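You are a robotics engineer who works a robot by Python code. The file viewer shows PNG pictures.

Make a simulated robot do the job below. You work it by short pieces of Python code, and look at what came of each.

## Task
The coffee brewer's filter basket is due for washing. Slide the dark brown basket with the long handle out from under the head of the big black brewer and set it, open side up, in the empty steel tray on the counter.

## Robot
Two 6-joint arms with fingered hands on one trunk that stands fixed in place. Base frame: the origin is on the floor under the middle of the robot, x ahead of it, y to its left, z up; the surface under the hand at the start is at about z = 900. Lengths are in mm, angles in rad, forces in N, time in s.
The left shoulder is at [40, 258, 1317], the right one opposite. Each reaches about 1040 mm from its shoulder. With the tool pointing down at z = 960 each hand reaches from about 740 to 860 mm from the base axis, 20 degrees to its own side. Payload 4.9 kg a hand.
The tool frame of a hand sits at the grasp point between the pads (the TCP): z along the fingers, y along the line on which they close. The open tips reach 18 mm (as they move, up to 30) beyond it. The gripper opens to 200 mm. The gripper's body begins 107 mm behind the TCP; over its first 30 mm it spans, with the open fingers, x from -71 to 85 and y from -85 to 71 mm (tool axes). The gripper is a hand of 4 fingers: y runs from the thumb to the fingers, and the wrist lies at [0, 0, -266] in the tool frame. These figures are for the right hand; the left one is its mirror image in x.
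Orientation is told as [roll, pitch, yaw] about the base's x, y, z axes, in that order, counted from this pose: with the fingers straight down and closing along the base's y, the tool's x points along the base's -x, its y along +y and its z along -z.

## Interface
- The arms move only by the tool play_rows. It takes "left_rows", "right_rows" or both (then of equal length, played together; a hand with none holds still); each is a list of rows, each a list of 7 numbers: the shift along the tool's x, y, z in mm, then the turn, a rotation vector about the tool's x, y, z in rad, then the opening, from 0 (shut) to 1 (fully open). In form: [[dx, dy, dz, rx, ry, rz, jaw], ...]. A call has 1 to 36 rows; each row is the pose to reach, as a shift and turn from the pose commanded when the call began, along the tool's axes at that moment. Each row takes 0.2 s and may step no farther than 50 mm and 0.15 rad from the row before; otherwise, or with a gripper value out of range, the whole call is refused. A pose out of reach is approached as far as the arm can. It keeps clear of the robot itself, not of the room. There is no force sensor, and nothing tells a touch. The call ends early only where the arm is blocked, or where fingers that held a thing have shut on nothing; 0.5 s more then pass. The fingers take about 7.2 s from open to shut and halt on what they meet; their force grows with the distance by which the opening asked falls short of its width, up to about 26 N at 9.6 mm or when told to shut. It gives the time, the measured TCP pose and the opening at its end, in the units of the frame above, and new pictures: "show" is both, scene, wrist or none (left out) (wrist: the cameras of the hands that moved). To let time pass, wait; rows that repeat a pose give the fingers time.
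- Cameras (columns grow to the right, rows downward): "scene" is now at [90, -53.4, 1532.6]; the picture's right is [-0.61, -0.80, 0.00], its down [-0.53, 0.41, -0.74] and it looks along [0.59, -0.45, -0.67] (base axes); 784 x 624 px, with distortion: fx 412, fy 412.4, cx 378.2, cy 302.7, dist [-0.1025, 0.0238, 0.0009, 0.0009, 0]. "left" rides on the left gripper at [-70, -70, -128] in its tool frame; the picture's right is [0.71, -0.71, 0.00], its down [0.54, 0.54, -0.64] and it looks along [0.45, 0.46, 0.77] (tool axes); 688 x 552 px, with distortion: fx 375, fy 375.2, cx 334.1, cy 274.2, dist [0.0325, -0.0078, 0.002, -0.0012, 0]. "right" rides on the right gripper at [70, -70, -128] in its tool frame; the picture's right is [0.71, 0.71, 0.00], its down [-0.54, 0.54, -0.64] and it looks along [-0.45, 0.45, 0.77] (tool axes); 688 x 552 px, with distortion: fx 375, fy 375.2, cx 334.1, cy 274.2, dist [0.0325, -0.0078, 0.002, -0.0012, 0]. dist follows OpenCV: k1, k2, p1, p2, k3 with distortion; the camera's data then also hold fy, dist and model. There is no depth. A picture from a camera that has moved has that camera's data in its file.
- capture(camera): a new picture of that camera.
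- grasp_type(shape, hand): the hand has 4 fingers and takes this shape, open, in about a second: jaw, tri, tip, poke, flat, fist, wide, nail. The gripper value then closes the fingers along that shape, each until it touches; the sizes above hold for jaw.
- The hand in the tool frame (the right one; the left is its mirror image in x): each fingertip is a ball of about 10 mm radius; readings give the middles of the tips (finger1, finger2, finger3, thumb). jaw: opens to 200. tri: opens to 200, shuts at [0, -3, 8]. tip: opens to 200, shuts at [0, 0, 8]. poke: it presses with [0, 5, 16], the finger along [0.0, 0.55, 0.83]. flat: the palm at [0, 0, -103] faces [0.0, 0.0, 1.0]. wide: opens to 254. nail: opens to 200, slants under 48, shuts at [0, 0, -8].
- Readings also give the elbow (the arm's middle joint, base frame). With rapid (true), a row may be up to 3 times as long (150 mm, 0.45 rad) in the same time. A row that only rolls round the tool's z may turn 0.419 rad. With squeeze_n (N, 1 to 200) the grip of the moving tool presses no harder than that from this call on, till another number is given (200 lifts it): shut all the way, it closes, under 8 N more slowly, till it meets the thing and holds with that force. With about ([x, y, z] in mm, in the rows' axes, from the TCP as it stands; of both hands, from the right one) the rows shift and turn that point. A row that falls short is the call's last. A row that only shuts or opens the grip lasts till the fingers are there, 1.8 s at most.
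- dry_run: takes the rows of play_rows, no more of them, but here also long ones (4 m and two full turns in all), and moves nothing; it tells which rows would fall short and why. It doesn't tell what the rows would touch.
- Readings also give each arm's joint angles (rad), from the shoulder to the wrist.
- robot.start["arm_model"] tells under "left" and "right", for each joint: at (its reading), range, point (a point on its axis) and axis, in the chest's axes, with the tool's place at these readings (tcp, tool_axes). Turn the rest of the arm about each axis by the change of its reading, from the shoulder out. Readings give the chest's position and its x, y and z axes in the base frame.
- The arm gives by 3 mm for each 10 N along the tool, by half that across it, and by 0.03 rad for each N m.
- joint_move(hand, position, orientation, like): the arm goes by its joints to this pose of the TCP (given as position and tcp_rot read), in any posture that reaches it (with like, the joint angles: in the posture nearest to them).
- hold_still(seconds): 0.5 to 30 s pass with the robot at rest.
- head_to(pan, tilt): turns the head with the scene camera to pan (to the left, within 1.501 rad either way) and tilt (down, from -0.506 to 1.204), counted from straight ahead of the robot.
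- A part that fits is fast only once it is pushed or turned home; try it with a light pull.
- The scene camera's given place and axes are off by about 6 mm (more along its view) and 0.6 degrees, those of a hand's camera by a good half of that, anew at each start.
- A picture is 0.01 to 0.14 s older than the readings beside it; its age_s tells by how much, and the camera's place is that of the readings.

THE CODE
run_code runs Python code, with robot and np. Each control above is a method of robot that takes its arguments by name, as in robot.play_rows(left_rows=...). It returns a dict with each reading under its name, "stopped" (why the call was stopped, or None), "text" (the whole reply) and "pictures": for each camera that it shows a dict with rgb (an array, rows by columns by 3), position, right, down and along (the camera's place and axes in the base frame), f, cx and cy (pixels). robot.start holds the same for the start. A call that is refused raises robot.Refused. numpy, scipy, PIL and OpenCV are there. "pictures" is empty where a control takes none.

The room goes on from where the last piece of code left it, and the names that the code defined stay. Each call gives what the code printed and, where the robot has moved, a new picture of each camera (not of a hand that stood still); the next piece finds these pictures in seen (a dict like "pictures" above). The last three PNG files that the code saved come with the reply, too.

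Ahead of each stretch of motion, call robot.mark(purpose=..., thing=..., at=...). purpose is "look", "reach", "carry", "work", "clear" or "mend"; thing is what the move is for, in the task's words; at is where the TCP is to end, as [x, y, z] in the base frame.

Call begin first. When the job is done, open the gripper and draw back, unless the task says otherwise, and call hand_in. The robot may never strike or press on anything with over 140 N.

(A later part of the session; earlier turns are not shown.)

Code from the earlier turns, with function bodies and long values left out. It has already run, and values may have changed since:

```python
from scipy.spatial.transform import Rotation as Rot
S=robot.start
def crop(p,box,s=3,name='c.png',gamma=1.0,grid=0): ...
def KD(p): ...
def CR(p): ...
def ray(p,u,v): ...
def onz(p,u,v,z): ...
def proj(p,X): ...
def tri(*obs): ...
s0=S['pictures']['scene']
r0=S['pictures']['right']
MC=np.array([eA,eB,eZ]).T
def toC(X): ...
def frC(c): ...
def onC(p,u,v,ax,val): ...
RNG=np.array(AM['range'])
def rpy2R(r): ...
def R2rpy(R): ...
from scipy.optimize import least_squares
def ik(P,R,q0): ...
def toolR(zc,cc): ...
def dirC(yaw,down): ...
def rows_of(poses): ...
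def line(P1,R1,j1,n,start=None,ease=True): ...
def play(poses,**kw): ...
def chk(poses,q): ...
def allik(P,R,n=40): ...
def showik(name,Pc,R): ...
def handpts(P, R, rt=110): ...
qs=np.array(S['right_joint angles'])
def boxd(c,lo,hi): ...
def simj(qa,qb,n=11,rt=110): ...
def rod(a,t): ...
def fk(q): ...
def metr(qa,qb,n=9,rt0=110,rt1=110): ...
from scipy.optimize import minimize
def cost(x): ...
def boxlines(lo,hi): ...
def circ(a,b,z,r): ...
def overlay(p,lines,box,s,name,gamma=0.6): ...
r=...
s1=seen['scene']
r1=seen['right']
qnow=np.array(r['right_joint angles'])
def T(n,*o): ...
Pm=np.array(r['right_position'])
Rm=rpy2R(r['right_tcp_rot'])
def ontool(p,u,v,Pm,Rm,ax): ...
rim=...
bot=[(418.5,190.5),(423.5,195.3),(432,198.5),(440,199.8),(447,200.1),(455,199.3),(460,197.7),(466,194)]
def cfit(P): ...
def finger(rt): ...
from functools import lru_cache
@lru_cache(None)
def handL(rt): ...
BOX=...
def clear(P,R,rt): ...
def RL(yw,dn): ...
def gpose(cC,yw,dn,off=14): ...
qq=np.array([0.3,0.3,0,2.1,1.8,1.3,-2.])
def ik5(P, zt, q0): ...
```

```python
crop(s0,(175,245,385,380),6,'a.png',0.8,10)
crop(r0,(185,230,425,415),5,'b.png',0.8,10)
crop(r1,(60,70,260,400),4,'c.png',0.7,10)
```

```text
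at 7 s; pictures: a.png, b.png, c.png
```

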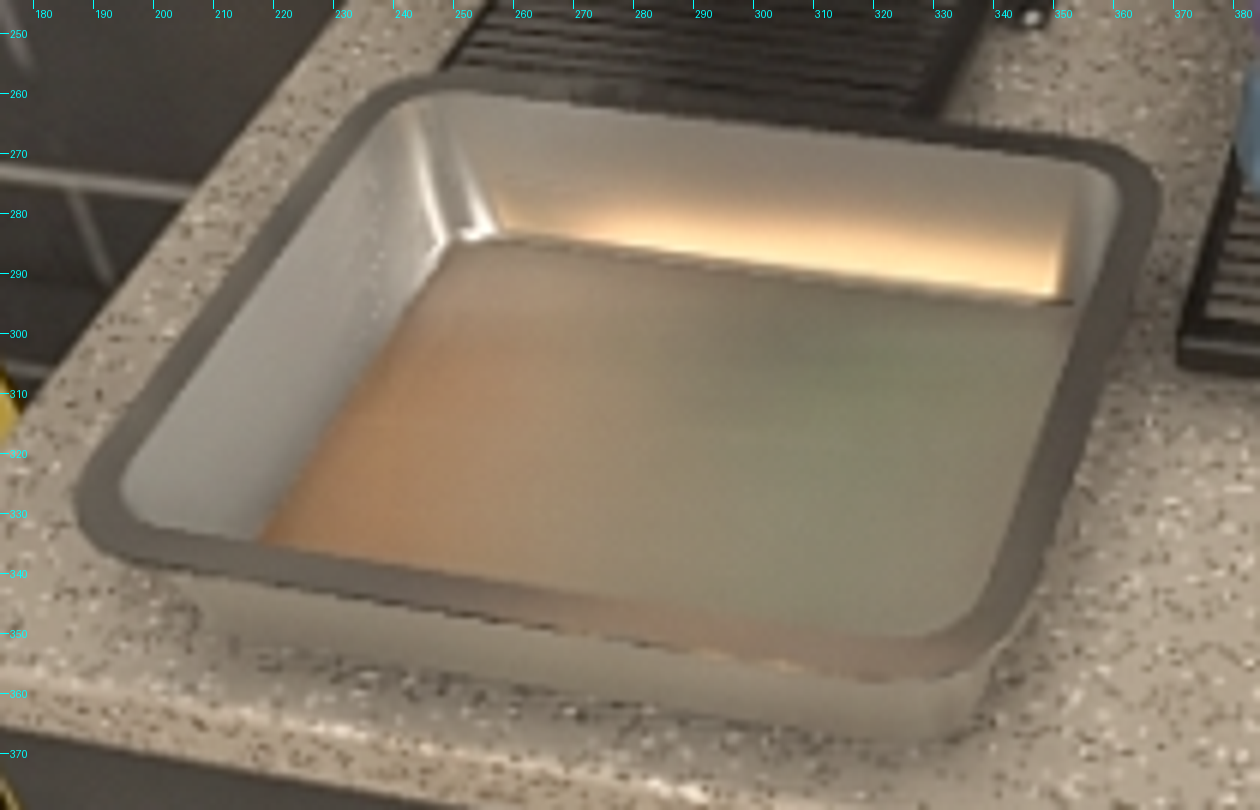

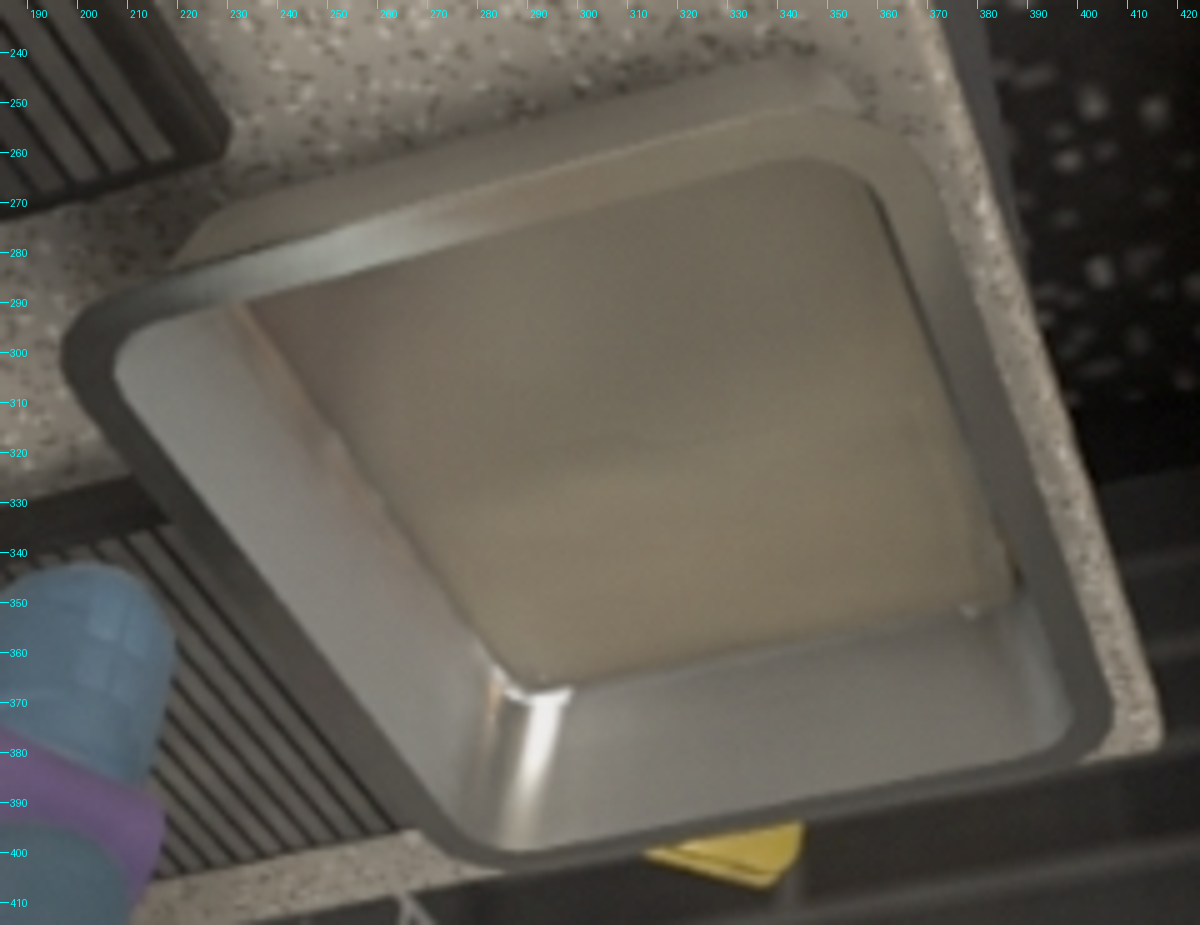

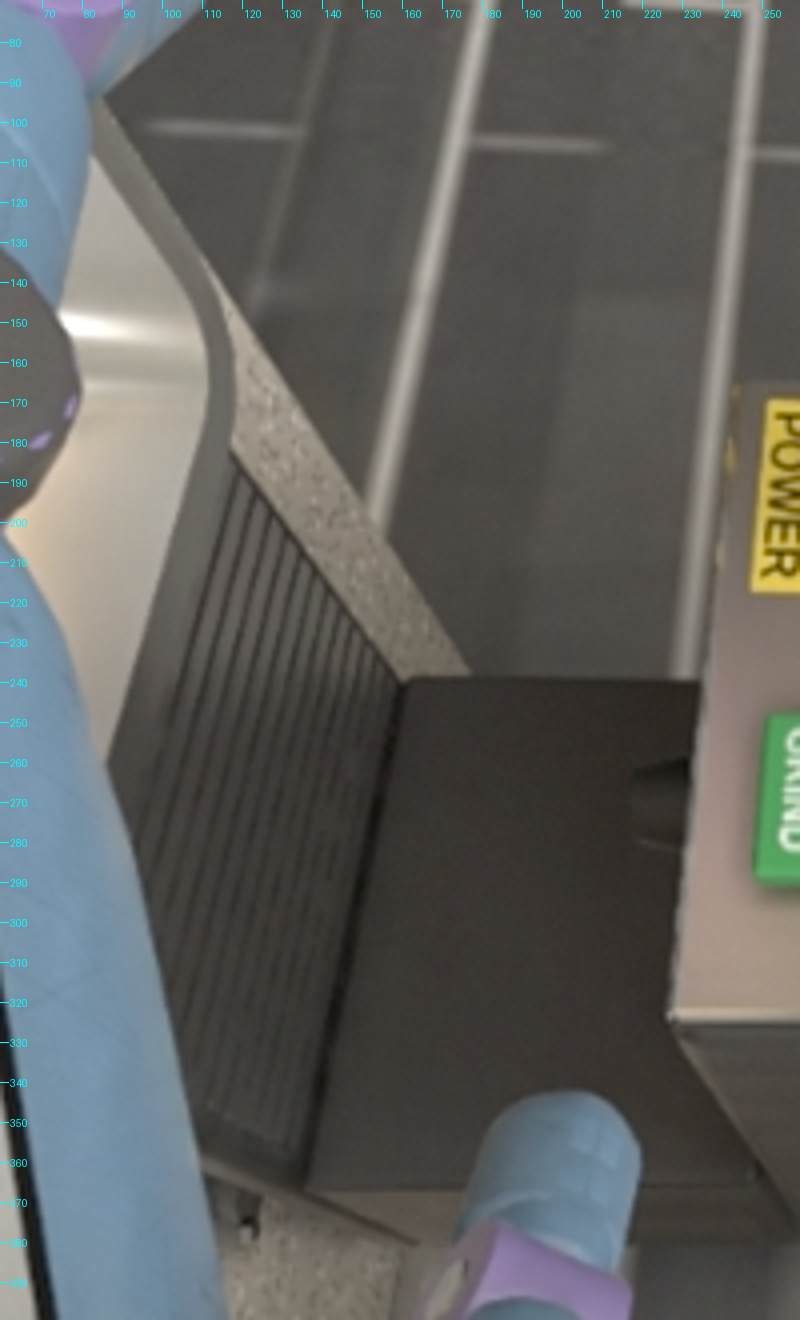

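```python
obs=[(s0,'B',[(260,260.3),(300,264.5),(350,270.3)]),(s0,'L',[(232,270),(215,293.5),(198,318)]),(s0,'F',[(205,333.2),(260,341.3),(315,349.7)]),(s0,'R',[(358,285),(350,310),(341,337)]),
(r0,'B',[(215,315),(245,355),(270,388)]),(r0,'L',[(300,398.5),(345,390.5),(385,382)]),(r0,'F',[(362,272),(378,320),(395,360)]),(r0,'R',[(225,292),(280,277),(330,263.3)]),
(r1,'L',[(85,112),(100,133)]),(r1,'B',[(106,190),(93,238)])]
def resid(x,obs):
    out=[]
    for p,k,uvs in obs:
        for uv in uvs:
            c=toC(onz(p,*uv,x[0])); out.append({'L':c[0]-x[1],'R':c[0]-x[2],'F':c[1]-x[3],'B':c[1]-x[4]}[k])
    return np.array(out)
s=least_squares(resid,[965,96,383,22,265],args=(obs,));print(s.x,s.fun.round(1))
obs2=[(s0,'B',[(265,284.8),(300,289.5),(345,295)]),(s0,'L',[(244,292),(232,311),(219,333)]),(r0,'B',[(236,293),(256,323),(277,354)]),(r0,'L',[(305,365.5),(340,358),(375,351)])]
s2=least_squares(resid,[915,96,383,22,265],args=(obs2,));print(s2.x,s2.fun.round(1))
print('outer foot front',[onC(s0,*uv,1,b).round() for uv in [(260,358.5)] for b in (22,26,30)])
print('outer foot right',[onC(r0,*uv,0,a).round() for uv in [(290,254.5)] for a in (382,378,374)])
print('floor from back edge',[onC(s0,300,289.5,1,b).round() for b in (262,256,250)],[onC(r0,340,358,0,a).round() for a in (96,102,108)])
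```

```text
[971.017  95.548 388.605  22.704 260.517] [ 3.3  4.8  5.  -2.5 -1.7  0.1 -0.8  0.7  1.  -1.1  0.9  2.1 -1.6 -1.5
 -2.2 -2.2 -3.1  0.7  0.3  1.7 -2.9 -2.6 -0.6  1.3  5.1  3.8 -4.8 -3. ]
[914.077 115.558 383.     22.    243.409] [ 1.2  0.4  1.3 -2.7 -1.5  1.5 -0.6 -0.7 -1.6 -0.   1.4  1.4]
outer foot front [array([235.,  22., 921.]), array([232.,  26., 916.]), array([229.,  30., 911.])]
outer foot right [array([382., 128., 914.]), array([378., 130., 908.]), array([374., 132., 902.])]
floor from back edge [array([232., 262., 898.]), array([235., 256., 903.]), array([237., 250., 909.])] [array([ 96., 136., 897.]), array([102., 134., 902.]), array([108., 132., 907.])]
at 7 s; pictures: none, as the robot has not moved
```

```python
BOX.update(knob=([440,212,1312],[484,240,1328]),kdisc=([445,226,1303],[480,240,1340]),btn=([565,226,1288],[621,240,1314]),counter=([0,0,0],[1500,700,908]),
 trF=([82,9,900],[402,23,971]),trB=([82,260,900],[402,275,971]),trL=([82,9,900],[96,275,971]),trR=([388,9,900],[402,275,971]))
print('linear path actually possible?',np.round(metr(qs,qnow,21)))
def contact(ca,cb,de,z=1207.3,rr=133): return np.array([ca-rr*np.cos(np.radians(de)),cb-rr*np.sin(np.radians(de)),z])
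for ca,cb in [(542,280),(535,280),(475,288),(465,288)]:
  for de in (25,30,35,40,45,50,55):
    c=contact(ca,cb,de)
    P,R=gpose(c,12-de,2); q,e=ik(P,R,qq); 
    if e>0.5: continue
    print((ca,cb,de),c.round(),'level q',q.round(2))
    for dn in (40,45,50):
        P,R=gpose(c,-de,dn,16); q2,e=ik(P,R,q); print('      ',dn,q2.round(2),round(e,1),clear(P,R,37))
```

```text
linear path actually possible? [1054.    5.  343.   52.    0.]
(542, 280, 25) [ 421.  224. 1207.] level q [ 0.1   0.29  0.    2.27  2.15  1.32 -2.06]
       40 [ 0.52  0.7   0.    2.16  2.67  2.31 -2.62] 0.0 [('head', -6), ('knob', 6), ('kdisc', 8)]
       45 [ 0.6   0.66  0.    2.1   2.56  2.49 -2.8 ] 0.0 [('head', -10), ('knob', -2), ('kdisc', 1)]
       50 [ 0.67  0.62  0.    2.03  2.41  2.69 -3.  ] 1.2 [('head', -13), ('knob', -7), ('kdisc', -5)]
(542, 280, 30) [ 427.  214. 1207.] level q [ 0.03  0.48  0.    2.33  2.28  1.33 -1.96]
       40 [ 0.49  0.81  0.    2.19  2.86  2.22 -2.54] 7.0 [('head', -1), ('knob', 10), ('kdisc', 11)]
       45 [ 0.55  0.8   0.    2.14  2.86  2.34 -2.64] 0.0 [('head', -5), ('knob', 2), ('kdisc', 6)]
       50 [ 0.63  0.73  0.    2.07  2.68  2.56 -2.87] 0.0 [('head', -8), ('knob', -5), ('kdisc', -1)]
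(542, 280, 35) [ 433.  204. 1207.] level q [-0.07  0.79  0.    2.39  2.4   1.35 -1.72]
       40 [ 0.5   0.8   0.    2.2   2.86  2.27 -2.62] 24.7 [('head', 4), ('knob', 12), ('kdisc', 15)]
       45 [ 0.56  0.8   0.    2.15  2.86  2.38 -2.72] 16.3 [('head', 1), ('knob', 6), ('kdisc', 9)]
       50 [ 0.61  0.8   0.    2.09  2.86  2.48 -2.81] 6.2 [('head', -3), ('knob', -2), ('kdisc', 4)]
(535, 280, 25) [ 414.  224. 1207.] level q [ 0.11  0.25  0.    2.26  2.14  1.3  -2.08]
       40 [ 0.54  0.65  0.    2.15  2.61  2.33 -2.67] 0.0 [('head', -6), ('knob', 6), ('kdisc', 8)]
       45 [ 0.61  0.61  0.    2.09  2.5   2.51 -2.85] 0.0 [('head', -10), ('knob', -2), ('kdisc', 1)]
       50 [ 0.67  0.6   0.    2.02  2.4   2.67 -3.  ] 3.6 [('head', -13), ('knob', -7), ('kdisc', -5)]
(535, 280, 30) [ 420.  214. 1207.] level q [ 0.04  0.43  0.    2.32  2.28  1.31 -1.99]
       40 [ 0.49  0.79  0.    2.18  2.86  2.21 -2.54] 3.0 [('head', -1), ('knob', 10), ('kdisc', 11)]
       45 [ 0.57  0.75  0.    2.13  2.78  2.38 -2.7 ] 0.0 [('head', -5), ('knob', 2), ('kdisc', 6)]
       50 [ 0.65  0.68  0.    2.06  2.6   2.6  -2.93] 0.0 [('head', -8), ('knob', -5), ('kdisc', -1)]
(535, 280, 35) [ 426.  204. 1207.] level q [-0.05  0.7   0.    2.38  2.39  1.32 -1.79]
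       40 [ 0.51  0.78  0.    2.2   2.86  2.26 -2.62] 20.7 [('head', 4), ('knob', 12), ('kdisc', 14)]
       45 [ 0.56  0.79  0.    2.14  2.86  2.37 -2.72] 12.3 [('head', 1), ('knob', 6), ('kdisc', 9)]
       50 [ 0.61  0.79  0.    2.09  2.86  2.47 -2.81] 2.4 [('head', -3), ('knob', -2), ('kdisc', 4)]
(535, 280, 40) [ 433.  195. 1207.] level q [-0.2   1.21  0.    2.42  2.46  1.35 -1.32]
       40 [ 0.52  0.78  0.    2.21  2.86  2.31 -2.7 ] 38.5 [('head', 10), ('knob', 15), ('kdisc', 18)]
       45 [ 0.58  0.78  0.    2.15  2.86  2.42 -2.81] 28.6 [('head', 6), ('knob', 9), ('kdisc', 13)]
       50 [ 0.63  0.79  0.    2.09  2.86  2.52 -2.9 ] 17.2 [('head', 3), ('knob', 3), ('kdisc', 8)]
(475, 288, 25) [ 354.  232. 1207.] level q [ 0.23  0.01  0.    2.12  2.06  1.15 -2.15]
       40 [ 0.65  0.34  0.    2.02  2.31  2.34 -2.88] 0.0 [('head', -1), ('knob', 17), ('kdisc', 27)]
       45 [ 0.71  0.34  0.    1.96  2.23  2.49 -3.  ] 1.3 [('head', -1), ('knob', 13), ('kdisc', 27)]
       50 [ 0.74  0.38  0.    1.91  2.28  2.54 -3.  ] 16.2 [('head', -1), ('knob', 7), ('kdisc', 22)]
(475, 288, 30) [ 360.  222. 1207.] level q [ 0.18  0.11  0.    2.19  2.21  1.16 -2.17]
       40 [ 0.62  0.44  0.    2.06  2.49  2.31 -2.85] 0.0 [('head', -3), ('knob', 14), ('kdisc', 24)]
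       45 [ 0.68  0.42  0.    2.    2.38  2.48 -2.99] 0.0 [('head', -3), ('knob', 12), ('kdisc', 23)]
       50 [ 0.71  0.46  0.    1.96  2.43  2.53 -3.  ] 14.3 [('head', -3), ('knob', 6), ('kdisc', 21)]
(475, 288, 35) [ 366.  212. 1207.] level q [ 0.12  0.25  0.    2.25  2.35  1.17 -2.13]
       40 [ 0.58  0.56  0.    2.1   2.71  2.24 -2.77] 0.0 [('head', 0), ('knob', 12), ('kdisc', 21)]
       45 [ 0.65  0.52  0.    2.04  2.58  2.43 -2.93] 0.0 [('head', -3), ('knob', 9), ('kdisc', 20)]
       50 [ 0.69  0.53  0.    1.99  2.57  2.52 -3.  ] 9.9 [('head', -4), ('knob', 8), ('kdisc', 20)]
(475, 288, 40) [ 373.  203. 1207.] level q [ 0.06  0.44  0.    2.3   2.49  1.17 -2.02]
       40 [ 0.55  0.64  0.    2.13  2.86  2.2  -2.73] 7.1 [('head', 3), ('knob', 11), ('kdisc', 19)]
       45 [ 0.61  0.63  0.    2.07  2.83  2.33 -2.84] 0.0 [('head', 1), ('knob', 7), ('kdisc', 17)]
       50 [ 0.68  0.59  0.    2.01  2.7   2.5  -3.  ] 3.9 [('head', -3), ('knob', 5), ('kdisc', 17)]
(475, 288, 45) [ 381.  194. 1207.] level q [-0.03  0.72  0.    2.34  2.6   1.14 -1.78]
       40 [ 0.57  0.64  0.    2.14  2.86  2.25 -2.81] 24.8 [('head', 8), ('knob', 13), ('kdisc', 19)]
       45 [ 0.62  0.65  0.    2.08  2.86  2.36 -2.9 ] 14.0 [('head', 5), ('knob', 6), ('kdisc', 16)]
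       50 [ 0.66  0.67  0.    2.03  2.86  2.45 -2.98] 1.7 [('head', 2), ('knob', 2), ('kdisc', 15)]
(475, 288, 50) [ 390.  186. 1207.] level q [-0.17  1.18  0.    2.37  2.61  1.09 -1.3 ]
       40 [-0.01  2.02  0.    2.17  1.43 -0.74  1.93] 0.0 [('head', 13), ('knob', 14), ('kdisc', 20)]
       45 [-0.07  2.2   0.    2.11  1.66 -0.63  1.8 ] 0.0 [('knob', 9), ('head', 10), ('kdisc', 16)]
       50 [-0.11  2.34  0.    2.05  1.94 -0.6   1.61] 0.0 [('knob', 3), ('head', 7), ('kdisc', 13)]
(465, 288, 25) [ 344.  232. 1207.] level q [ 0.25 -0.02  0.    2.09  2.05  1.13 -2.15]
       40 [ 0.66  0.3   0.    2.    2.27  2.33 -2.9 ] 0.0 [('head', 8), ('knob', 23), ('kdisc', 35)]
       45 [ 0.72  0.31  0.    1.94  2.21  2.47 -3.  ] 2.3 [('head', 8), ('knob', 17), ('kdisc', 32)]
       50 [ 0.75  0.35  0.    1.89  2.26  2.52 -3.  ] 17.2 [('head', 9), ('knob', 13), ('kdisc', 27)]
(465, 288, 30) [ 350.  222. 1207.] level q [ 0.2   0.06  0.    2.16  2.2   1.14 -2.18]
       40 [ 0.63  0.39  0.    2.04  2.44  2.31 -2.88] 0.0 [('head', 5), ('knob', 21), ('kdisc', 32)]
       45 [ 0.7   0.38  0.    1.98  2.35  2.47 -3.  ] 1.4 [('head', 6), ('knob', 17), ('kdisc', 31)]
       50 [ 0.72  0.42  0.    1.94  2.41  2.51 -3.  ] 16.5 [('head', 7), ('knob', 11), ('kdisc', 25)]
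(465, 288, 35) [ 356.  212. 1207.] level q [ 0.14  0.19  0.    2.23  2.34  1.15 -2.16]
       40 [ 0.6   0.5   0.    2.09  2.64  2.26 -2.81] 0.0 [('head', 4), ('knob', 18), ('kdisc', 29)]
       45 [ 0.67  0.47  0.    2.02  2.52  2.44 -2.97] 0.0 [('head', 4), ('knob', 16), ('kdisc', 28)]
       50 [ 0.7   0.5   0.    1.98  2.55  2.5  -3.  ] 13.0 [('head', 5), ('knob', 10), ('kdisc', 25)]
(465, 288, 40) [ 363.  203. 1207.] level q [ 0.08  0.37  0.    2.28  2.48  1.15 -2.08]
       40 [ 0.56  0.62  0.    2.12  2.86  2.18 -2.73] 1.9 [('head', 6), ('knob', 15), ('kdisc', 26)]
       45 [ 0.63  0.58  0.    2.06  2.75  2.36 -2.9 ] 0.0 [('head', 4), ('knob', 13), ('kdisc', 25)]
       50 [ 0.68  0.57  0.    2.    2.69  2.49 -3.  ] 7.7 [('head', 3), ('knob', 11), ('kdisc', 25)]
(465, 288, 45) [ 371.  194. 1207.] level q [ 0.01  0.62  0.    2.33  2.6   1.12 -1.89]
       40 [ 0.57  0.62  0.    2.13  2.86  2.23 -2.81] 19.7 [('head', 9), ('knob', 14), ('kdisc', 23)]
       45 [ 0.62  0.63  0.    2.07  2.86  2.34 -2.9 ] 9.0 [('head', 7), ('knob', 10), ('kdisc', 22)]
       50 [ 0.67  0.63  0.    2.02  2.83  2.46 -3.  ] 1.3 [('head', 4), ('knob', 9), ('kdisc', 22)]
(465, 288, 50) [ 380.  186. 1207.] level q [-0.1   0.98  0.    2.36  2.66  1.06 -1.52]
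       40 [-0.07  2.14  0.    2.16  1.41 -0.62  1.98] 0.0 [('head', 13), ('knob', 15), ('kdisc', 23)]
       45 [ 0.64  0.64  0.    2.08  2.86  2.4  -2.99] 25.1 [('knob', 9), ('head', 10), ('kdisc', 20)]
       50 [ 0.65  0.65  0.    2.05  2.86  2.45 -3.  ] 18.0 [('knob', 6), ('head', 7), ('kdisc', 19)]
at 7 s; pictures: none, as the robot has not moved
```

```python
TR=dict(L=96,R=388,F=23,B=260,rim=971,floor=911)
def trayd(c):
    # distance of points (counter frame) from the tray's walls and flange
    q=np.abs(c[:,:2]-[(TR['L']+TR['R'])/2,(TR['F']+TR['B'])/2])-[(TR['R']-TR['L'])/2-25,(TR['B']-TR['F'])/2-25]
    s=np.linalg.norm(np.maximum(q,0),axis=1)+np.minimum(q.max(1),0)-25
    p=np.c_[s,c[:,2]]
    def seg(a,b):
        a=np.array(a,float);b=np.array(b,float);t=np.clip((p-a)@(b-a)/((b-a)@(b-a)),0,1);return np.linalg.norm(p-a-t[:,None]*(b-a),axis=1)
    d=np.minimum(seg([-12,TR['floor']],[0,TR['rim']]),seg([0,TR['rim']],[14,TR['rim']]))
    ins=(c[:,2]<TR['rim'])&(s>-12*(TR['rim']-c[:,2])/60)
    return np.where(ins,-d,d)
tt=np.linspace(0,2*np.pi,36,endpoint=False)
BP=np.vstack([np.c_[(51+19.4*h/77)*np.cos(tt),(51+19.4*h/77)*np.sin(tt),h+0*tt] for h in (0,20,40,55,66,77)]+[[[-161,y,z] for y in (-8.5,8.5) for z in (52,66)]])
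def bpose(ca,cb,de,al,ph):
    # basket frame in the counter frame: tilted about its bottom edge (al: handle up, ph: near side up)
    rv=np.radians([-ph,al,0]);Rt=Rot.from_rotvec(rv).as_matrix();Rz=Rot.from_euler('z',de,degrees=True).as_matrix()
    n=np.hypot(al,ph);pv=np.array([al,ph,0])/n*51 if n>1e-6 else np.zeros(3)
    return np.array([ca,cb,TR['floor']])+Rz@(pv-Rt@pv),Rz@Rt
def hand_on(bp,psi,t0,rr,roll=0,off=14):
    o,Rb=bp;Rg=Rot.from_euler('x',-roll,degrees=True).as_matrix()@MC.T@RL(psi,t0)
    c=o+Rb@np.array([-rr,0,59.3]);R=MC@Rb@Rg;return frC(c)-off*R[:,2],R
def hclr(P,R,rt):
    L=handL(rt);return (trayd(toC(P+L[:,:3]@R.T))-L[:,3]).min()
def q1of(P,R):
    w=P-266*R[:,2]-np.array([39.6,-258,1316.1]);K=(w@w+374.7**2-399.3**2)/(2*374.7);return np.arcsin(np.clip(-w[1]/K,-1,1))
def ev(x,psi,t0,rr):
    ca,cb,de,al,ph,ro=x
    b1=bpose(ca,cb,de,al,ph);b2=bpose(ca,cb,de,0,0)
    h1=hand_on(b1,psi,t0,rr);h2=hand_on(b2,psi,t0,rr,ro)
    return np.array([trayd(b1[0]+BP@b1[1].T).min(),trayd(b2[0]+BP@b2[1].T).min(),hclr(*h1,24),hclr(*h2,32),q1of(*h1),q1of(*h2)])
for psi,t0,rr in [(5,3,115),(5,3,130),(10,4,115),(10,4,125),(10,4,136),(15,5,125),(15,5,136),(22,7,136)]:
  for x0 in ([285,175,5,18,10,35],[295,175,55,22,10,50]):
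    def f(x):
        v=ev(x,psi,t0,rr);return np.hypot(x[3],x[4])+0.3*abs(x[4])+0.1*x[5]+2*np.maximum(0,8-v[:4]).sum()+300*np.maximum(0,-0.385-v[4:]).sum()
    o=minimize(f,x0,method='Nelder-Mead',options=dict(maxfev=700,initial_simplex=np.array(x0)+np.r_[np.zeros((1,6)),np.eye(6)*5]))
    print((psi,t0,rr),o.x.round(1),round(o.fun,1),ev(o.x,psi,t0,rr).round(2))
```

```text
(5, 3, 115) [293.8 168.4   5.3  13.3  11.1  30.4] 23.7 [10.61 24.92  8.01  8.   -0.38 -0.36]
(5, 3, 115) [311.8 162.6  37.9  14.4  12.   71.6] 29.5 [ 8.   10.18  8.    8.01 -0.25 -0.15]
(5, 3, 130) [292.5 171.6   6.3  12.7  10.6  30.8] 22.8 [ 8.   21.71  8.    9.12 -0.38 -0.37]
(5, 3, 130) [307.6 157.1  33.8  14.3   8.7  84.6] 27.8 [ 8.2  14.22  8.    8.   -0.37 -0.13]
(10, 4, 115) [303.2 163.7 -12.5   7.5   8.5  27.5] 16.7 [ 8.   18.21  8.   10.   -0.32 -0.3 ]
(10, 4, 115) [310.3 158.5  38.2  11.8  10.6  81.2] 27.1 [10.77 11.66  8.    8.01 -0.36 -0.16]
(10, 4, 125) [298.4 172.4   4.7  13.5   8.3  29.7] 21.3 [ 8.   21.11  8.    8.   -0.38 -0.36]
(10, 4, 125) [300.9 168.2 -10.2   9.5   6.9  74.1] 21.2 [ 8.   20.42  8.   26.   -0.33 -0.08]
(10, 4, 136) [298.7 169.1   1.9  12.7   8.3  47.4] 22.4 [ 8.03 22.55  8.    8.   -0.38 -0.28]
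(10, 4, 136) [303.5 179.2  32.6  18.4   3.1  57.3] 36.5 [ 2.4  14.56  8.    8.   -0.38 -0.27]
(15, 5, 125) [298.5 169.    2.6  12.9   7.1  29. ] 19.8 [ 8.02 22.71  8.    8.01 -0.38 -0.35]
(15, 5, 125) [288.3 172.7  41.3  20.   -2.2  83.1] 29.1 [ 8.   20.59  8.    8.78 -0.38 -0.2 ]
(15, 5, 136) [304.1 173.    4.7   9.7   9.9  33.3] 20.2 [ 8.02 17.51  8.    8.   -0.38 -0.34]
(15, 5, 136) [304.  180.2  41.5  17.7  -0.7  81.8] 37.5 [ 2.3  13.56  8.    8.   -0.39 -0.2 ]
(22, 7, 136) [308.9 172.    5.3   7.   10.8  45.3] 20.6 [ 8.   13.18  8.    9.79 -0.37 -0.28]
(22, 7, 136) [309.6 181.9  45.4  15.5  -0.2 101.6] 52.8 [ 1.69 12.23  8.01  8.   -0.43 -0.18]
at 7 s; pictures: none, as the robot has not moved
```

```python
def tcirc(P,R,z,rad):
    t=np.linspace(0,2*np.pi,49); return toC(P+np.c_[rad*np.cos(t),rad*np.sin(t),z+0*t]@R.T)
def tipcirc(p,X,rad=10):
    v=X-p['position'];v/=np.linalg.norm(v);a=np.cross(v,[0,0,1.]);a/=np.linalg.norm(a);b=np.cross(v,a);t=np.linspace(0,2*np.pi,25)[:,None]
    return toC(X+rad*(np.cos(t)*a+np.sin(t)*b))
for p,rd,box,nm in [(s0,S,(375,20,635,335),'a.png'),(s1,r,(215,140,525,360),'b.png')]:
    P=np.array(rd['right_position']);R=rpy2R(rd['right_tcp_rot'])
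    overlay(p,[([tcirc(P,R,-113,69)],'lime'),([tcirc(P,R,-135,64)],'yellow'),([tcirc(P,R,-165,42)],'red'),([tcirc(P,R,-200,32)],'cyan'),([tipcirc(p,P-266*R[:,2],62)],'white'),([tipcirc(p,P+R@np.array(t)) for t in rd['right_fingertips']],'red')],box,4,nm,0.9)
print('other counter corner',onz(s0,92,412,908))
```

```text
other counter corner [723.954 122.781 908.   ]
at 7 s; pictures: a.png, b.png
```

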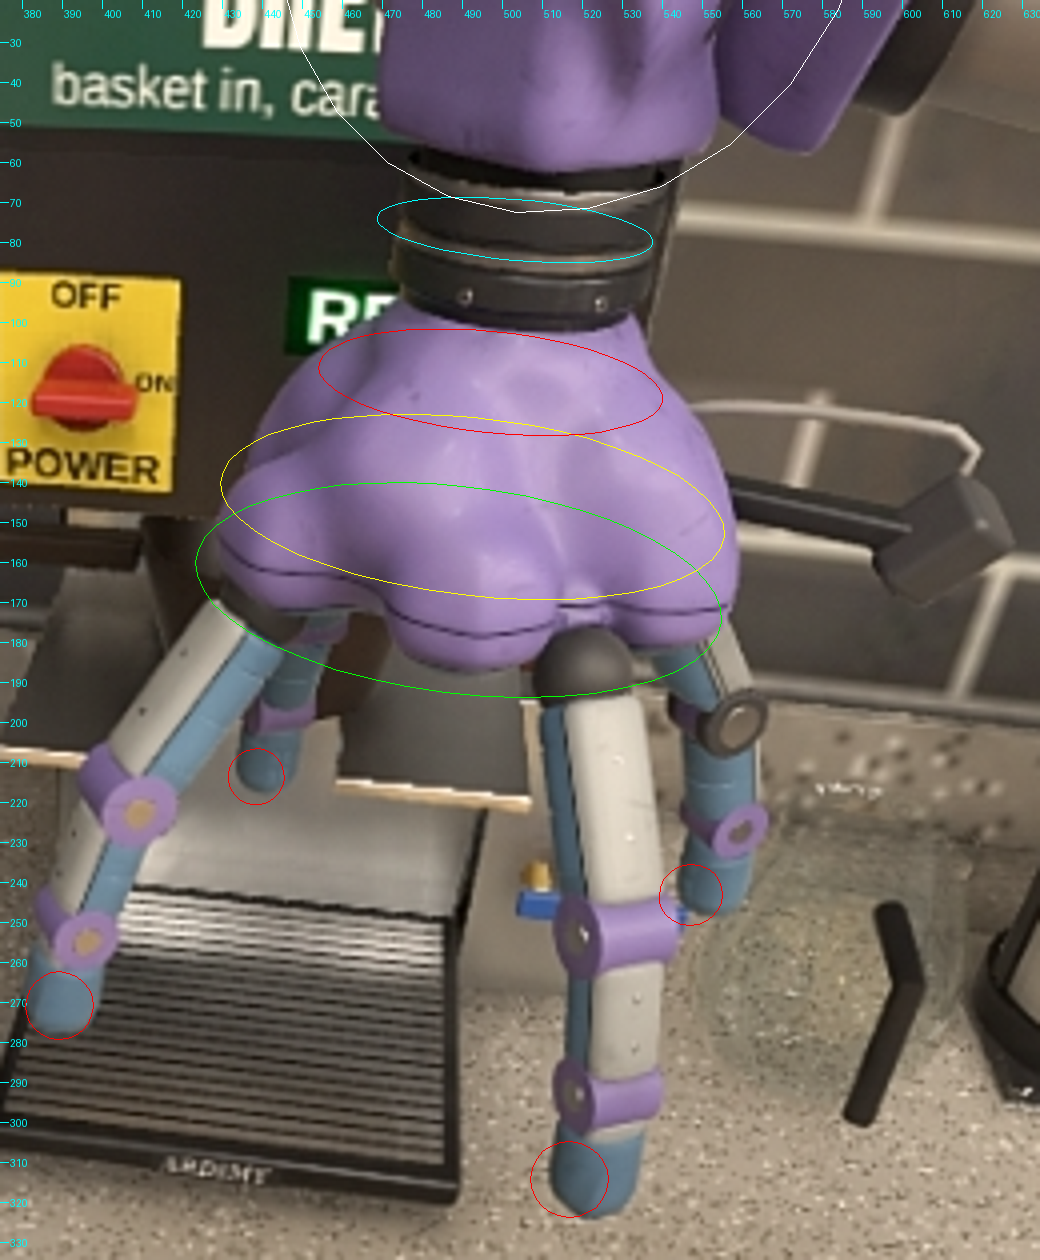

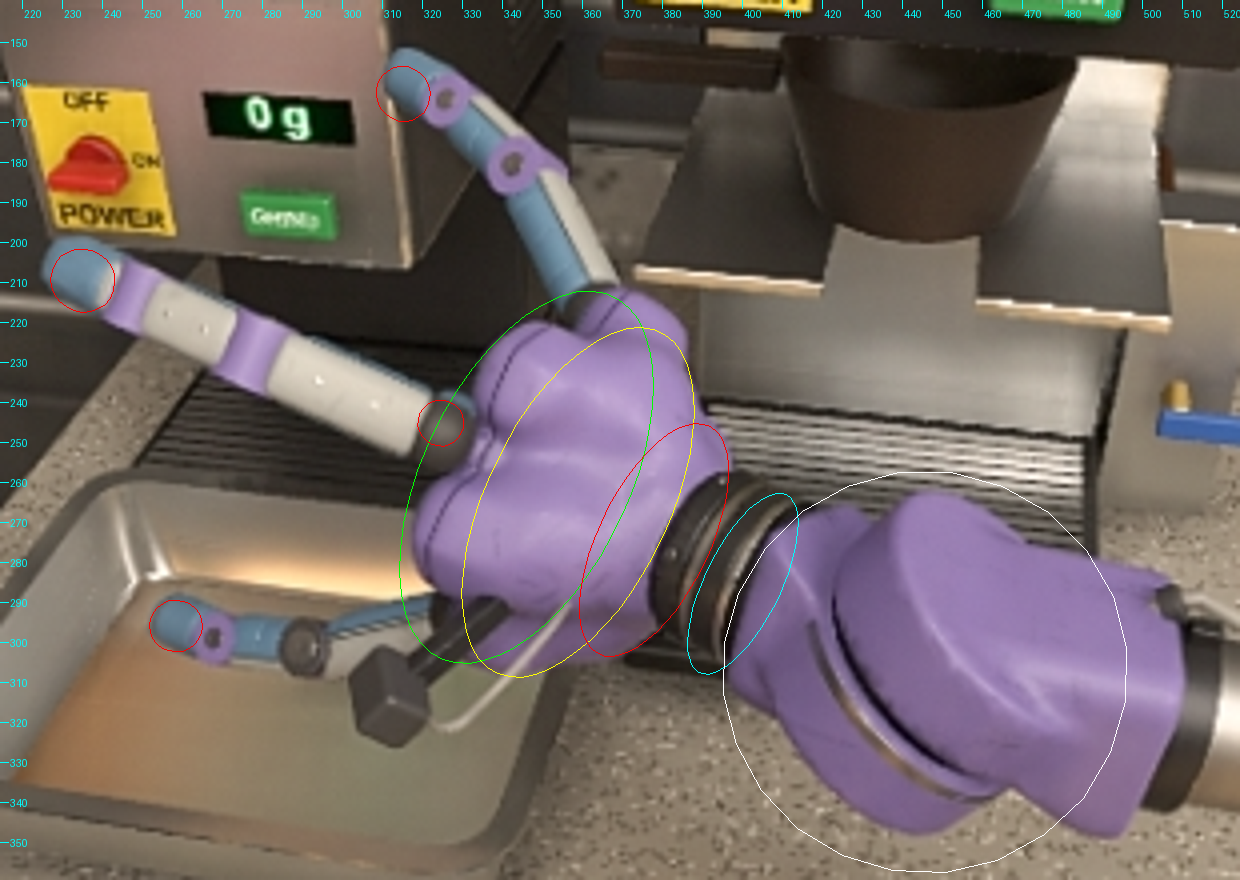

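```python
Ppre,Rpre=gpose(np.array([418,350,1207.5])-115*dirC(15,3),15,3)
path=line(Ppre,Rpre,0.27,28)
# bow the path a little to the left, away from the brewer
path=[(P+MC@np.array([-22,6,0])*np.sin(np.pi*(1-np.cos(np.pi*(i+1)/28))/2),R,j) for i,(P,R,j) in enumerate(path)]
q=qnow.copy()
for i,(P,R,j) in enumerate(path):
    q,e=ik(P,R,q)
    if i%2: print(toC(P).round(),q.round(2),round(e,1),round(j,2),clear(P,R,min(108,10+100*j+5))[:2])
print(robot.dry_run(right_rows=rows_of(path))['text'])
```

```text
[ 328.   54. 1201.] [-0.25  1.09  0.    2.42  2.75  0.56 -1.29] 0.0 0.95 [('knob', 115), ('shelf', 115)]
[ 328.   61. 1202.] [-0.21  0.94  0.    2.42  2.86  0.62 -1.55] 0.3 0.9 [('shelf', 111), ('knob', 112)]
[ 327.   72. 1203.] [-0.18  0.81  0.    2.43  2.86  0.7  -1.71] 5.7 0.84 [('shelf', 105), ('head', 107)]
[ 327.   88. 1204.] [-0.11  0.48  0.    2.42  2.86  0.83 -2.08] 3.1 0.79 [('shelf', 95), ('head', 96)]
[ 327.  105. 1205.] [-0.04  0.22  0.    2.39  2.74  0.92 -2.29] 0.0 0.74 [('head', 83), ('shelf', 83)]
[ 330.  125. 1206.] [ 0.02  0.01  0.    2.34  2.54  0.95 -2.38] 0.0 0.69 [('head', 68), ('shelf', 70)]
[ 335.  144. 1208.] [ 0.08 -0.15  0.    2.28  2.31  0.95 -2.36] 0.0 0.64 [('head', 54), ('shelf', 57)]
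[ 342.  164. 1209.] [ 0.14 -0.23  0.    2.2   2.05  0.98 -2.26] 0.0 0.58 [('head', 39), ('shelf', 43)]
[ 352.  181. 1211.] [ 0.21 -0.26  0.    2.12  1.81  1.05 -2.15] 0.0 0.53 [('head', 25), ('shelf', 31)]
[ 362.  196. 1212.] [ 0.28 -0.26  0.    2.04  1.63  1.15 -2.07] 0.0 0.48 [('head', 15), ('shelf', 23)]
[ 371.  209. 1213.] [ 0.34 -0.24  0.    1.96  1.49  1.26 -2.02] 0.0 0.43 [('head', 11), ('shelf', 19)]
[ 378.  218. 1214.] [ 0.39 -0.22  0.    1.9   1.4   1.35 -1.99] 0.0 0.37 [('head', 12), ('shelf', 20)]
[ 383.  224. 1214.] [ 0.42 -0.2   0.    1.86  1.35  1.41 -1.98] 0.0 0.32 [('head', 13), ('shelf', 23)]
[ 385.  226. 1214.] [ 0.43 -0.2   0.    1.85  1.33  1.43 -1.98] 0.0 0.27 [('head', 15), ('shelf', 25)]
right hand would fall short: row 5, 6, 7, 8, 9, 10, 15, 16, 17, 18, 19, 20, 21, 22, 23, 24, 25, 26, 27, 28 (row 5: joint 4 at its end (1 is at the shoulder); short by 4.0 mm and 0.017 rad; no clear posture reaches the last pose from here; it does with the tool turned by [0.175, 0.07, 0.192] rad about the base axes)
right fingertips at the last pose, as now bent (base frame): [[740.0, -412.0, 1291.0], [602.0, -482.0, 1292.0], [599.0, -474.0, 1137.0], [737.0, -405.0, 1136.0]]
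at 7 s; pictures: scene
```

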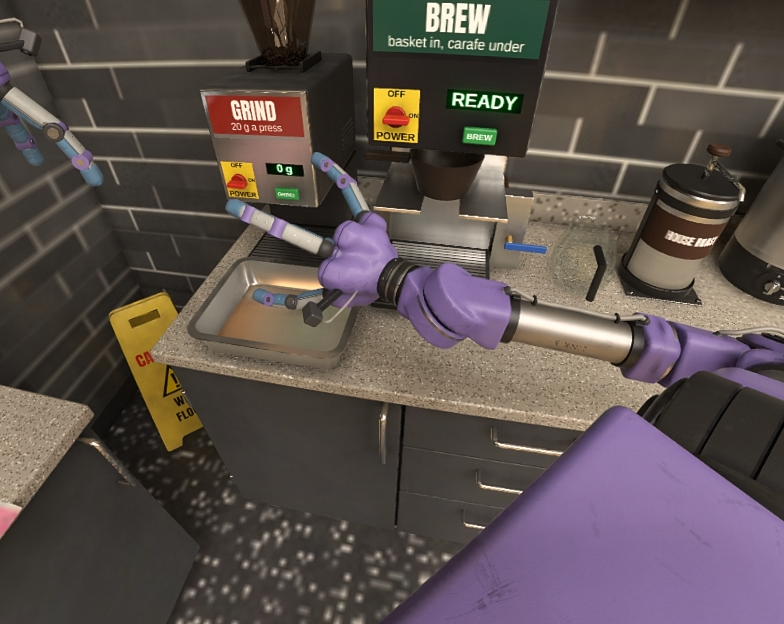

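```python
def orth(R): U,_,Vt=np.linalg.svd(R); return U@Vt
def jpath(qs_,n,j=1.0):
    out=[]
    for a,b in zip(qs_[:-1],qs_[1:]):
        for t in np.linspace(0,1,n+1)[1:]:
            p,R,_=fk(a+(b-a)*t); out.append((p,orth(R),j))
    return out
def dry(poses): 
    d=robot.dry_run(right_rows=rows_of(poses)); return d['text'].split('right fingertips')[0].strip()
for q0,q3 in [(0.1,2.0),(0.43,1.85),(0.45,1.1),(0.8,0.6)]:
    qa=np.array([q0,0.3,0,q3,1.5,1.3,-1.9]);qb=qa.copy();qb[1]=-0.4
    print(q0,q3,dry(jpath([qnow,qa],10)+jpath([qa,qb],14)))
```

```text
0.1 2.0 right hand would fall short: row 20, 21, 22, 23, 24 (row 20: the arm would meet the robot's body; short by 15.0 mm and 0.052 rad; no clear posture reaches the last pose from here; it does with the tool turned by [0.349, 0.105, 0.367] rad about the base axes)
0.43 1.85 right hand would fall short: row 21, 22, 23, 24 (row 21: the arm would meet the robot's body; short by 21.0 mm and 0.052 rad; no clear posture reaches the last pose from here; it does with the tool turned by [0.262, 0.122, 0.436] rad about the base axes)
0.45 1.1 right hand would fall short: row 21, 22, 23, 24 (row 21: the arm would meet the robot's body; short by 33.0 mm and 0.052 rad; no clear posture reaches the last pose from here)
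0.8 0.6 right hand would fall short: row 23, 24 (row 23: the arm would meet the robot's body; short by 39.0 mm and 0.052 rad; no clear posture reaches the last pose from here)
at 7 s; pictures: scene
```

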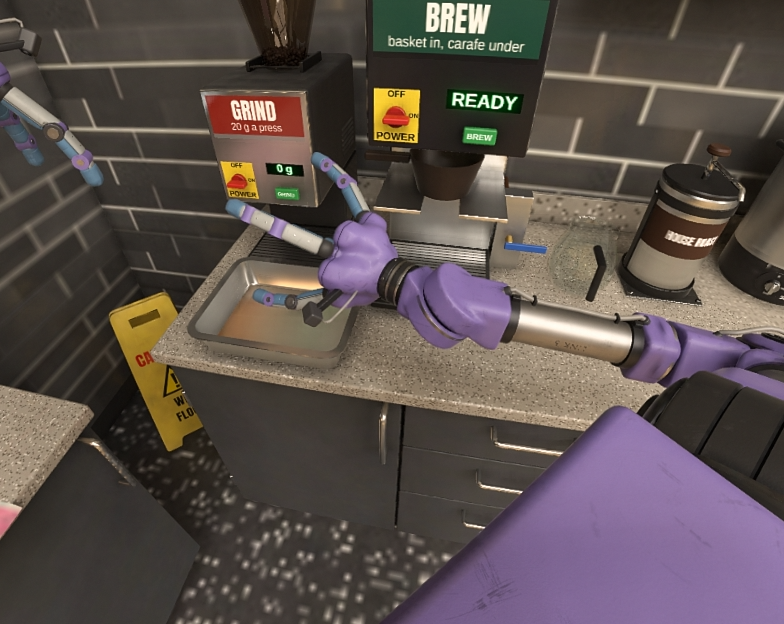

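```python
import re
G=[]
for q0,q3 in [(-0.1,2.1),(0.1,2.0),(0.3,1.9),(0.5,1.4),(0.7,1.0),(0.85,0.7),(1.0,0.5),(1.15,0.3)]:
    qa=np.array([q0,0.2,0,q3,1.5,1.3,-1.9]);qb=qa.copy();qb[1]=-0.1;qc=qa.copy();qc[1]=-0.4
    t=dry(jpath([qnow,qa],9)+jpath([qa,qb],2)+jpath([qb,qc],25))
    m=re.search(r'row (\d+): ([^;]*); short by ([\d.]+) mm and ([\d.]+)',t)
    if m: n=int(m.group(1)); print(q0,q3,'row',n,'last ok',round(-0.1-0.012*(n-12),3),m.groups()[1:])
    else: print(q0,q3,t)
```

```text
-0.1 2.1 row 17 last ok -0.16 ("the arm would meet the robot's body", '3.0', '0.017')
0.1 2.0 row 17 last ok -0.16 ("the arm would meet the robot's body", '4.0', '0.017')
0.3 1.9 row 17 last ok -0.16 ("the arm would meet the robot's body", '6.0', '0.017')
0.5 1.4 row 22 last ok -0.22 ("the arm would meet the robot's body", '8.0', '0.017')
0.7 1.0 row 27 last ok -0.28 ("the arm would meet the robot's body", '10.0', '0.017')
0.85 0.7 row 30 last ok -0.316 ("the arm would meet the robot's body", '9.0', '0.017')
1.0 0.5 row 33 last ok -0.352 ("the arm would meet the robot's body", '14.0', '0.017')
1.15 0.3 row 35 last ok -0.376 ("the arm would meet the robot's body", '8.0', '0.017')
at 7 s; pictures: scene
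```

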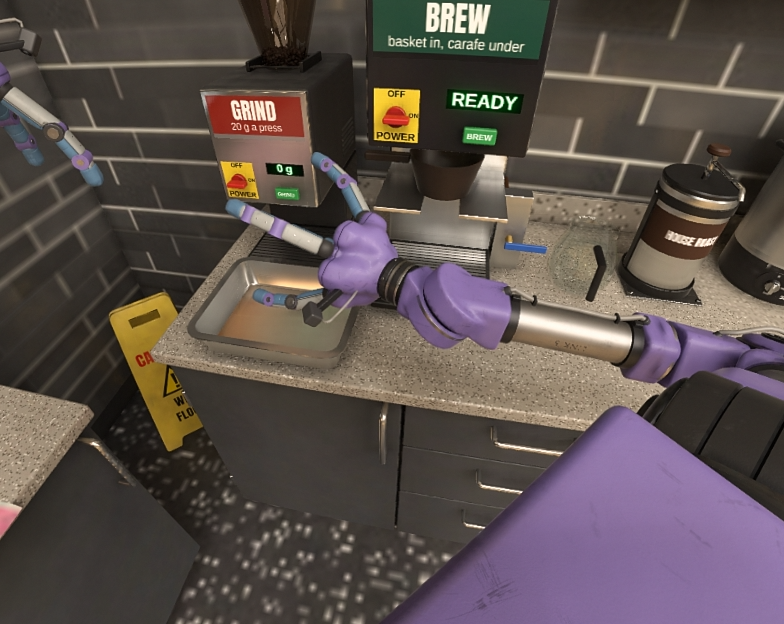

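```python
def g1(q0): return np.interp(q0,[-0.1,0.3,0.5,0.7,0.85,1.0,1.15],[-0.16,-0.16,-0.22,-0.28,-0.316,-0.352,-0.376])
SH=np.array([39.6,-258,1316.1])
# closed form for the first three joints
def arm3(w):
    w=w-SH;L1,L2=374.7,399.5;d2=w@w;K=(d2+L1**2-L2**2)/(2*L1)
    q1=np.arcsin(np.clip(-w[1]/K,-1,1));h=np.sqrt(max(d2-K*K,0))
    q0=np.arctan2(w[0],-w[2])-np.arctan2(h,K*np.cos(q1));return q0,q1,np.sqrt(d2)
for q in ([0.43,-0.2,0,1.85,1,1,1],[0.85,-0.3,0,0.7,1,1,1],[1.1,-0.3,0,0.2,1,1,1]): print(q,np.round(arm3(fk(np.array(q))[2][5]),3))
@lru_cache(None)
def handL(rt):
    F=finger(rt);L=[]
    for u in ([1,0],[0,1],[-1,0],[0,-1]):
        for k,(n,ra,rb) in enumerate([(7,13,13),(4,13,11.5),(3,11.5,10)]):
            for t in np.linspace(0,1,n):
                p=F[k]+(F[k+1]-F[k])*t; L.append([u[0]*p[0],u[1]*p[0],p[1],ra+(rb-ra)*t])
    for t in np.linspace(0,2*np.pi,32,endpoint=False):
        for rr,z in ((58,-115),(57,-130),(50,-145),(40,-158)): L.append([rr*np.cos(t),rr*np.sin(t),z,10])
    L+=[[74,-74,-137,20],[0,0,-190,35],[0,0,-240,50],[0,0,-266,62]]
    return np.array(L)
def marg(P,R):
    q0,q1,d=arm3(P-266*R[:,2]);return [(q1-g1(q0))*500,772-d]
def ev(x,psi,t0,rr):
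    ca,cb,de,al,ph,ro=x
    b1=bpose(ca,cb,de,al,ph);b2=bpose(ca,cb,de,0,0)
    h1=hand_on(b1,psi,t0,rr);h2=hand_on(b2,psi,t0,rr,ro)
    return np.array([trayd(b1[0]+BP@b1[1].T).min(),trayd(b2[0]+BP@b2[1].T).min(),hclr(*h1,24),hclr(*h2,32),*marg(*h1),*marg(*h2)])
for psi,t0,rr in [(8,2,115),(15,3,115),(15,3,125),(20,5,115),(20,5,125),(20,5,136)]:
  for x0 in ([295,165,-12,10,10,35],[290,160,-3,10,20,40]):
    o=minimize(lambda x:np.hypot(x[3],x[4])+0.3*abs(x[4])+0.05*x[5],x0,method='SLSQP',constraints=dict(type='ineq',fun=lambda x:ev(x,psi,t0,rr)-8),options=dict(maxiter=80,eps=0.02))
    print((psi,t0,rr),o.x.round(1),round(o.fun,1),ev(o.x,psi,t0,rr).round(0))
```

```text
[0.43, -0.2, 0, 1.85, 1, 1, 1] [  0.518  -0.179 516.774]
[0.85, -0.3, 0, 0.7, 1, 1, 1] [  0.94   -0.292 746.812]
[1.1, -0.3, 0, 0.2, 1, 1, 1] [  1.17   -0.299 773.719]
(8, 2, 115) [301.1 184.8 -13.2   9.6   4.7  26.9] 13.4 [ 8.  9.  8.  8.  8. 30. 30. 33.]
(8, 2, 115) [301.5 184.2 -13.2   9.3   5.1  26.4] 13.4 [ 8. 10.  8.  8.  8. 31. 28. 33.]
(15, 3, 115) [300.2 183.9  -9.   10.5   4.9  34.1] 14.8 [ 8. 10.  8.  8.  8. 26. 47. 21.]
(15, 3, 115) [300.5 183.3  -8.9  10.2   5.3  33.8] 14.8 [ 8. 11.  8.  8.  8. 26. 46. 22.]
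(15, 3, 125) [300.8 180.7  -8.    9.8   7.5  49.4] 17.0 [ 8. 13.  8.  8.  8. 26. 81. 12.]
(15, 3, 125) [300.9 180.6  -8.    9.7   7.6  49.1] 17.0 [ 8. 13.  8.  8.  8. 26. 81. 12.]
(20, 5, 115) [301.3 183.9  -5.7   9.9   4.1  35.6] 13.8 [ 8. 10.  8.  8.  8. 23. 55. 12.]
(20, 5, 115) [301.3 183.9  -5.7   9.9   4.1  35.6] 13.8 [ 8. 10.  8.  8.  8. 23. 55. 12.]
(20, 5, 125) [304.5 176.3  -4.7   7.6   9.1  46. ] 16.8 [ 8. 17.  8.  8.  8. 24. 70.  8.]
(20, 5, 125) [304.5 176.3  -4.7   7.6   9.1  46. ] 16.8 [ 8. 17.  8.  8.  8. 24. 70.  8.]
(20, 5, 136) [310.8 165.9  -2.6   3.9  16.7  53.6] 24.9 [ 8. 11.  8.  8.  8. 28. 76.  8.]
(20, 5, 136) [310.8 165.9  -2.6   3.9  16.7  53.6] 24.9 [ 8. 11.  8.  8.  8. 28. 76.  8.]
at 7 s; pictures: none, as the robot has not moved
```

```python
q3s=np.linspace(2.513,0.035,120);W=np.array([fk(np.array([0,0,0,x,0,0,0.]))[2][5]-SH for x in q3s]);Dt=np.linalg.norm(W,axis=1)
im=np.argmax(Dt);print(W[[0,-1]],q3s[im],Dt[im])
def arm3(w):
    w=w-SH;d=np.linalg.norm(w);K=np.interp(d,Dt[:im+1],-W[:im+1,2]);h=np.interp(d,Dt[:im+1],W[:im+1,0])
    q1=np.arcsin(np.clip(-w[1]/K,-1,1));q0=np.arctan2(w[0],-w[2])-np.arctan2(h,K*np.cos(q1));return q0,q1,d
for q in ([0.43,-0.2,0,1.85,1,1,1],[0.85,-0.3,0,0.7,1,1,1],[1.1,-0.3,0,0.3,1,1,1]): print(q,np.round(arm3(fk(np.array(q))[2][5]),3))
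for psi,t0,rr in [(8,2,112),(15,3,112),(15,3,120),(20,5,112),(20,5,120),(20,5,130)]:
  for x0 in ([295,175,-12,10,8,35],):
    o=minimize(lambda x:np.hypot(x[3],x[4])+0.3*abs(x[4])+0.05*x[5],x0,method='SLSQP',constraints=dict(type='ineq',fun=lambda x:ev(x,psi,t0,rr)-8),options=dict(maxiter=80,eps=0.02))
    print((psi,t0,rr),o.x.round(1),round(o.fun,1),ev(o.x,psi,t0,rr).round(0),'grasp',clear(*gpose([541-rr,350,1207.5],psi,t0),33))
    print('    ',ik(*hand_on(bpose(*o.x[:5]),psi,t0,rr),[0.9,-0.3,0,0.6,1,1.4,-1.5]),ik(*hand_on(bpose(*o.x[:3],0,0),psi,t0,rr,o.x[5]),[0.9,-0.3,0,0.6,1,1.4,-1.5]))
```

```text
[[ 293.228    0.134  -70.664]
 [  13.996    0.107 -771.892]] 0.1599411764705887 773.7666308427093
[0.43, -0.2, 0, 1.85, 1, 1, 1] [  0.43   -0.201 516.774]
[0.85, -0.3, 0, 0.7, 1, 1, 1] [  0.85   -0.3   746.812]
[1.1, -0.3, 0, 0.3, 1, 1, 1] [  1.101  -0.3   772.172]
(8, 2, 112) [301.5 183.  -16.3   8.6   6.7  26.6] 14.2 [ 8. 11.  8.  8.  8. 21. 26. 23.] grasp [('head', 3), ('shelf', 7), ('kdisc', 30)]
     (array([ 0.832, -0.295,  0.   ,  0.652,  0.985,  1.782, -1.158]), np.float64(4.3038660417340337e-13)) (array([ 0.911, -0.278,  0.   ,  0.675,  1.314,  1.848, -1.504]), np.float64(8.069143421927667e-13))
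(15, 3, 112) [299.4 184.8 -11.8  11.1   4.8  34.4] 15.2 [ 8.  9.  8.  8.  8. 16. 50. 11.] grasp [('head', 2), ('shelf', 8), ('kdisc', 35)]
     (array([ 0.873, -0.305,  0.   ,  0.6  ,  0.968,  1.853, -1.139]), np.float64(1.9705432874120164e-12)) (array([ 1.041, -0.257,  0.   ,  0.529,  1.434,  1.95 , -1.599]), np.float64(7.97827489715858e-13))
(15, 3, 120) [300.1 181.  -10.9   9.9   7.7  43.6] 17.1 [ 8. 13.  8.  8.  8. 17. 70.  8.] grasp [('head', 5), ('shelf', 8), ('kdisc', 38)]
     (array([ 0.886, -0.308,  0.   ,  0.607,  1.022,  1.837, -1.188]), np.float64(6.952099348221778e-13)) (array([ 1.11 , -0.23 ,  0.   ,  0.489,  1.593,  1.989, -1.697]), np.float64(5.723105535006417e-13))
(20, 5, 112) [302.9 180.6  -8.    8.2   7.2  33.2] 14.7 [ 8. 13.  8.  8.  8. 15. 47.  8.] grasp [('head', 2), ('shelf', 10), ('grinder', 31)]
     (array([ 0.896, -0.311,  0.   ,  0.594,  1.025,  1.893, -1.244]), np.float64(1.132040864160204e-11)) (array([ 1.06 , -0.268,  0.   ,  0.49 ,  1.406,  2.001, -1.629]), np.float64(5.104238139208364e-13))
(20, 5, 120) [305.8 174.6  -7.2   6.6  10.6  38.8] 17.6 [ 8. 16.  8.  8.  8. 16. 53.  8.] grasp [('head', 2), ('shelf', 10), ('grinder', 31)]
     (array([ 0.91 , -0.314,  0.   ,  0.596,  1.074,  1.891, -1.307]), np.float64(6.706965315826246e-12)) (array([ 1.088, -0.259,  0.   ,  0.49 ,  1.486,  2.033, -1.706]), np.float64(2.7474544179979833e-13))
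(20, 5, 130) [309.7 167.4  -5.5   3.8  15.8  46.6] 23.4 [ 8. 12.  8.  8.  8. 17. 64.  8.] grasp [('head', 2), ('shelf', 10), ('gknob', 30)]
     (array([ 0.924, -0.317,  0.   ,  0.61 ,  1.149,  1.884, -1.416]), np.float64(2.671857472615963e-13)) (array([ 1.123, -0.244,  0.   ,  0.489,  1.592,  2.081, -1.82 ]), np.float64(5.728716870837783e-13))
at 7 s; pictures: none, as the robot has not moved
```

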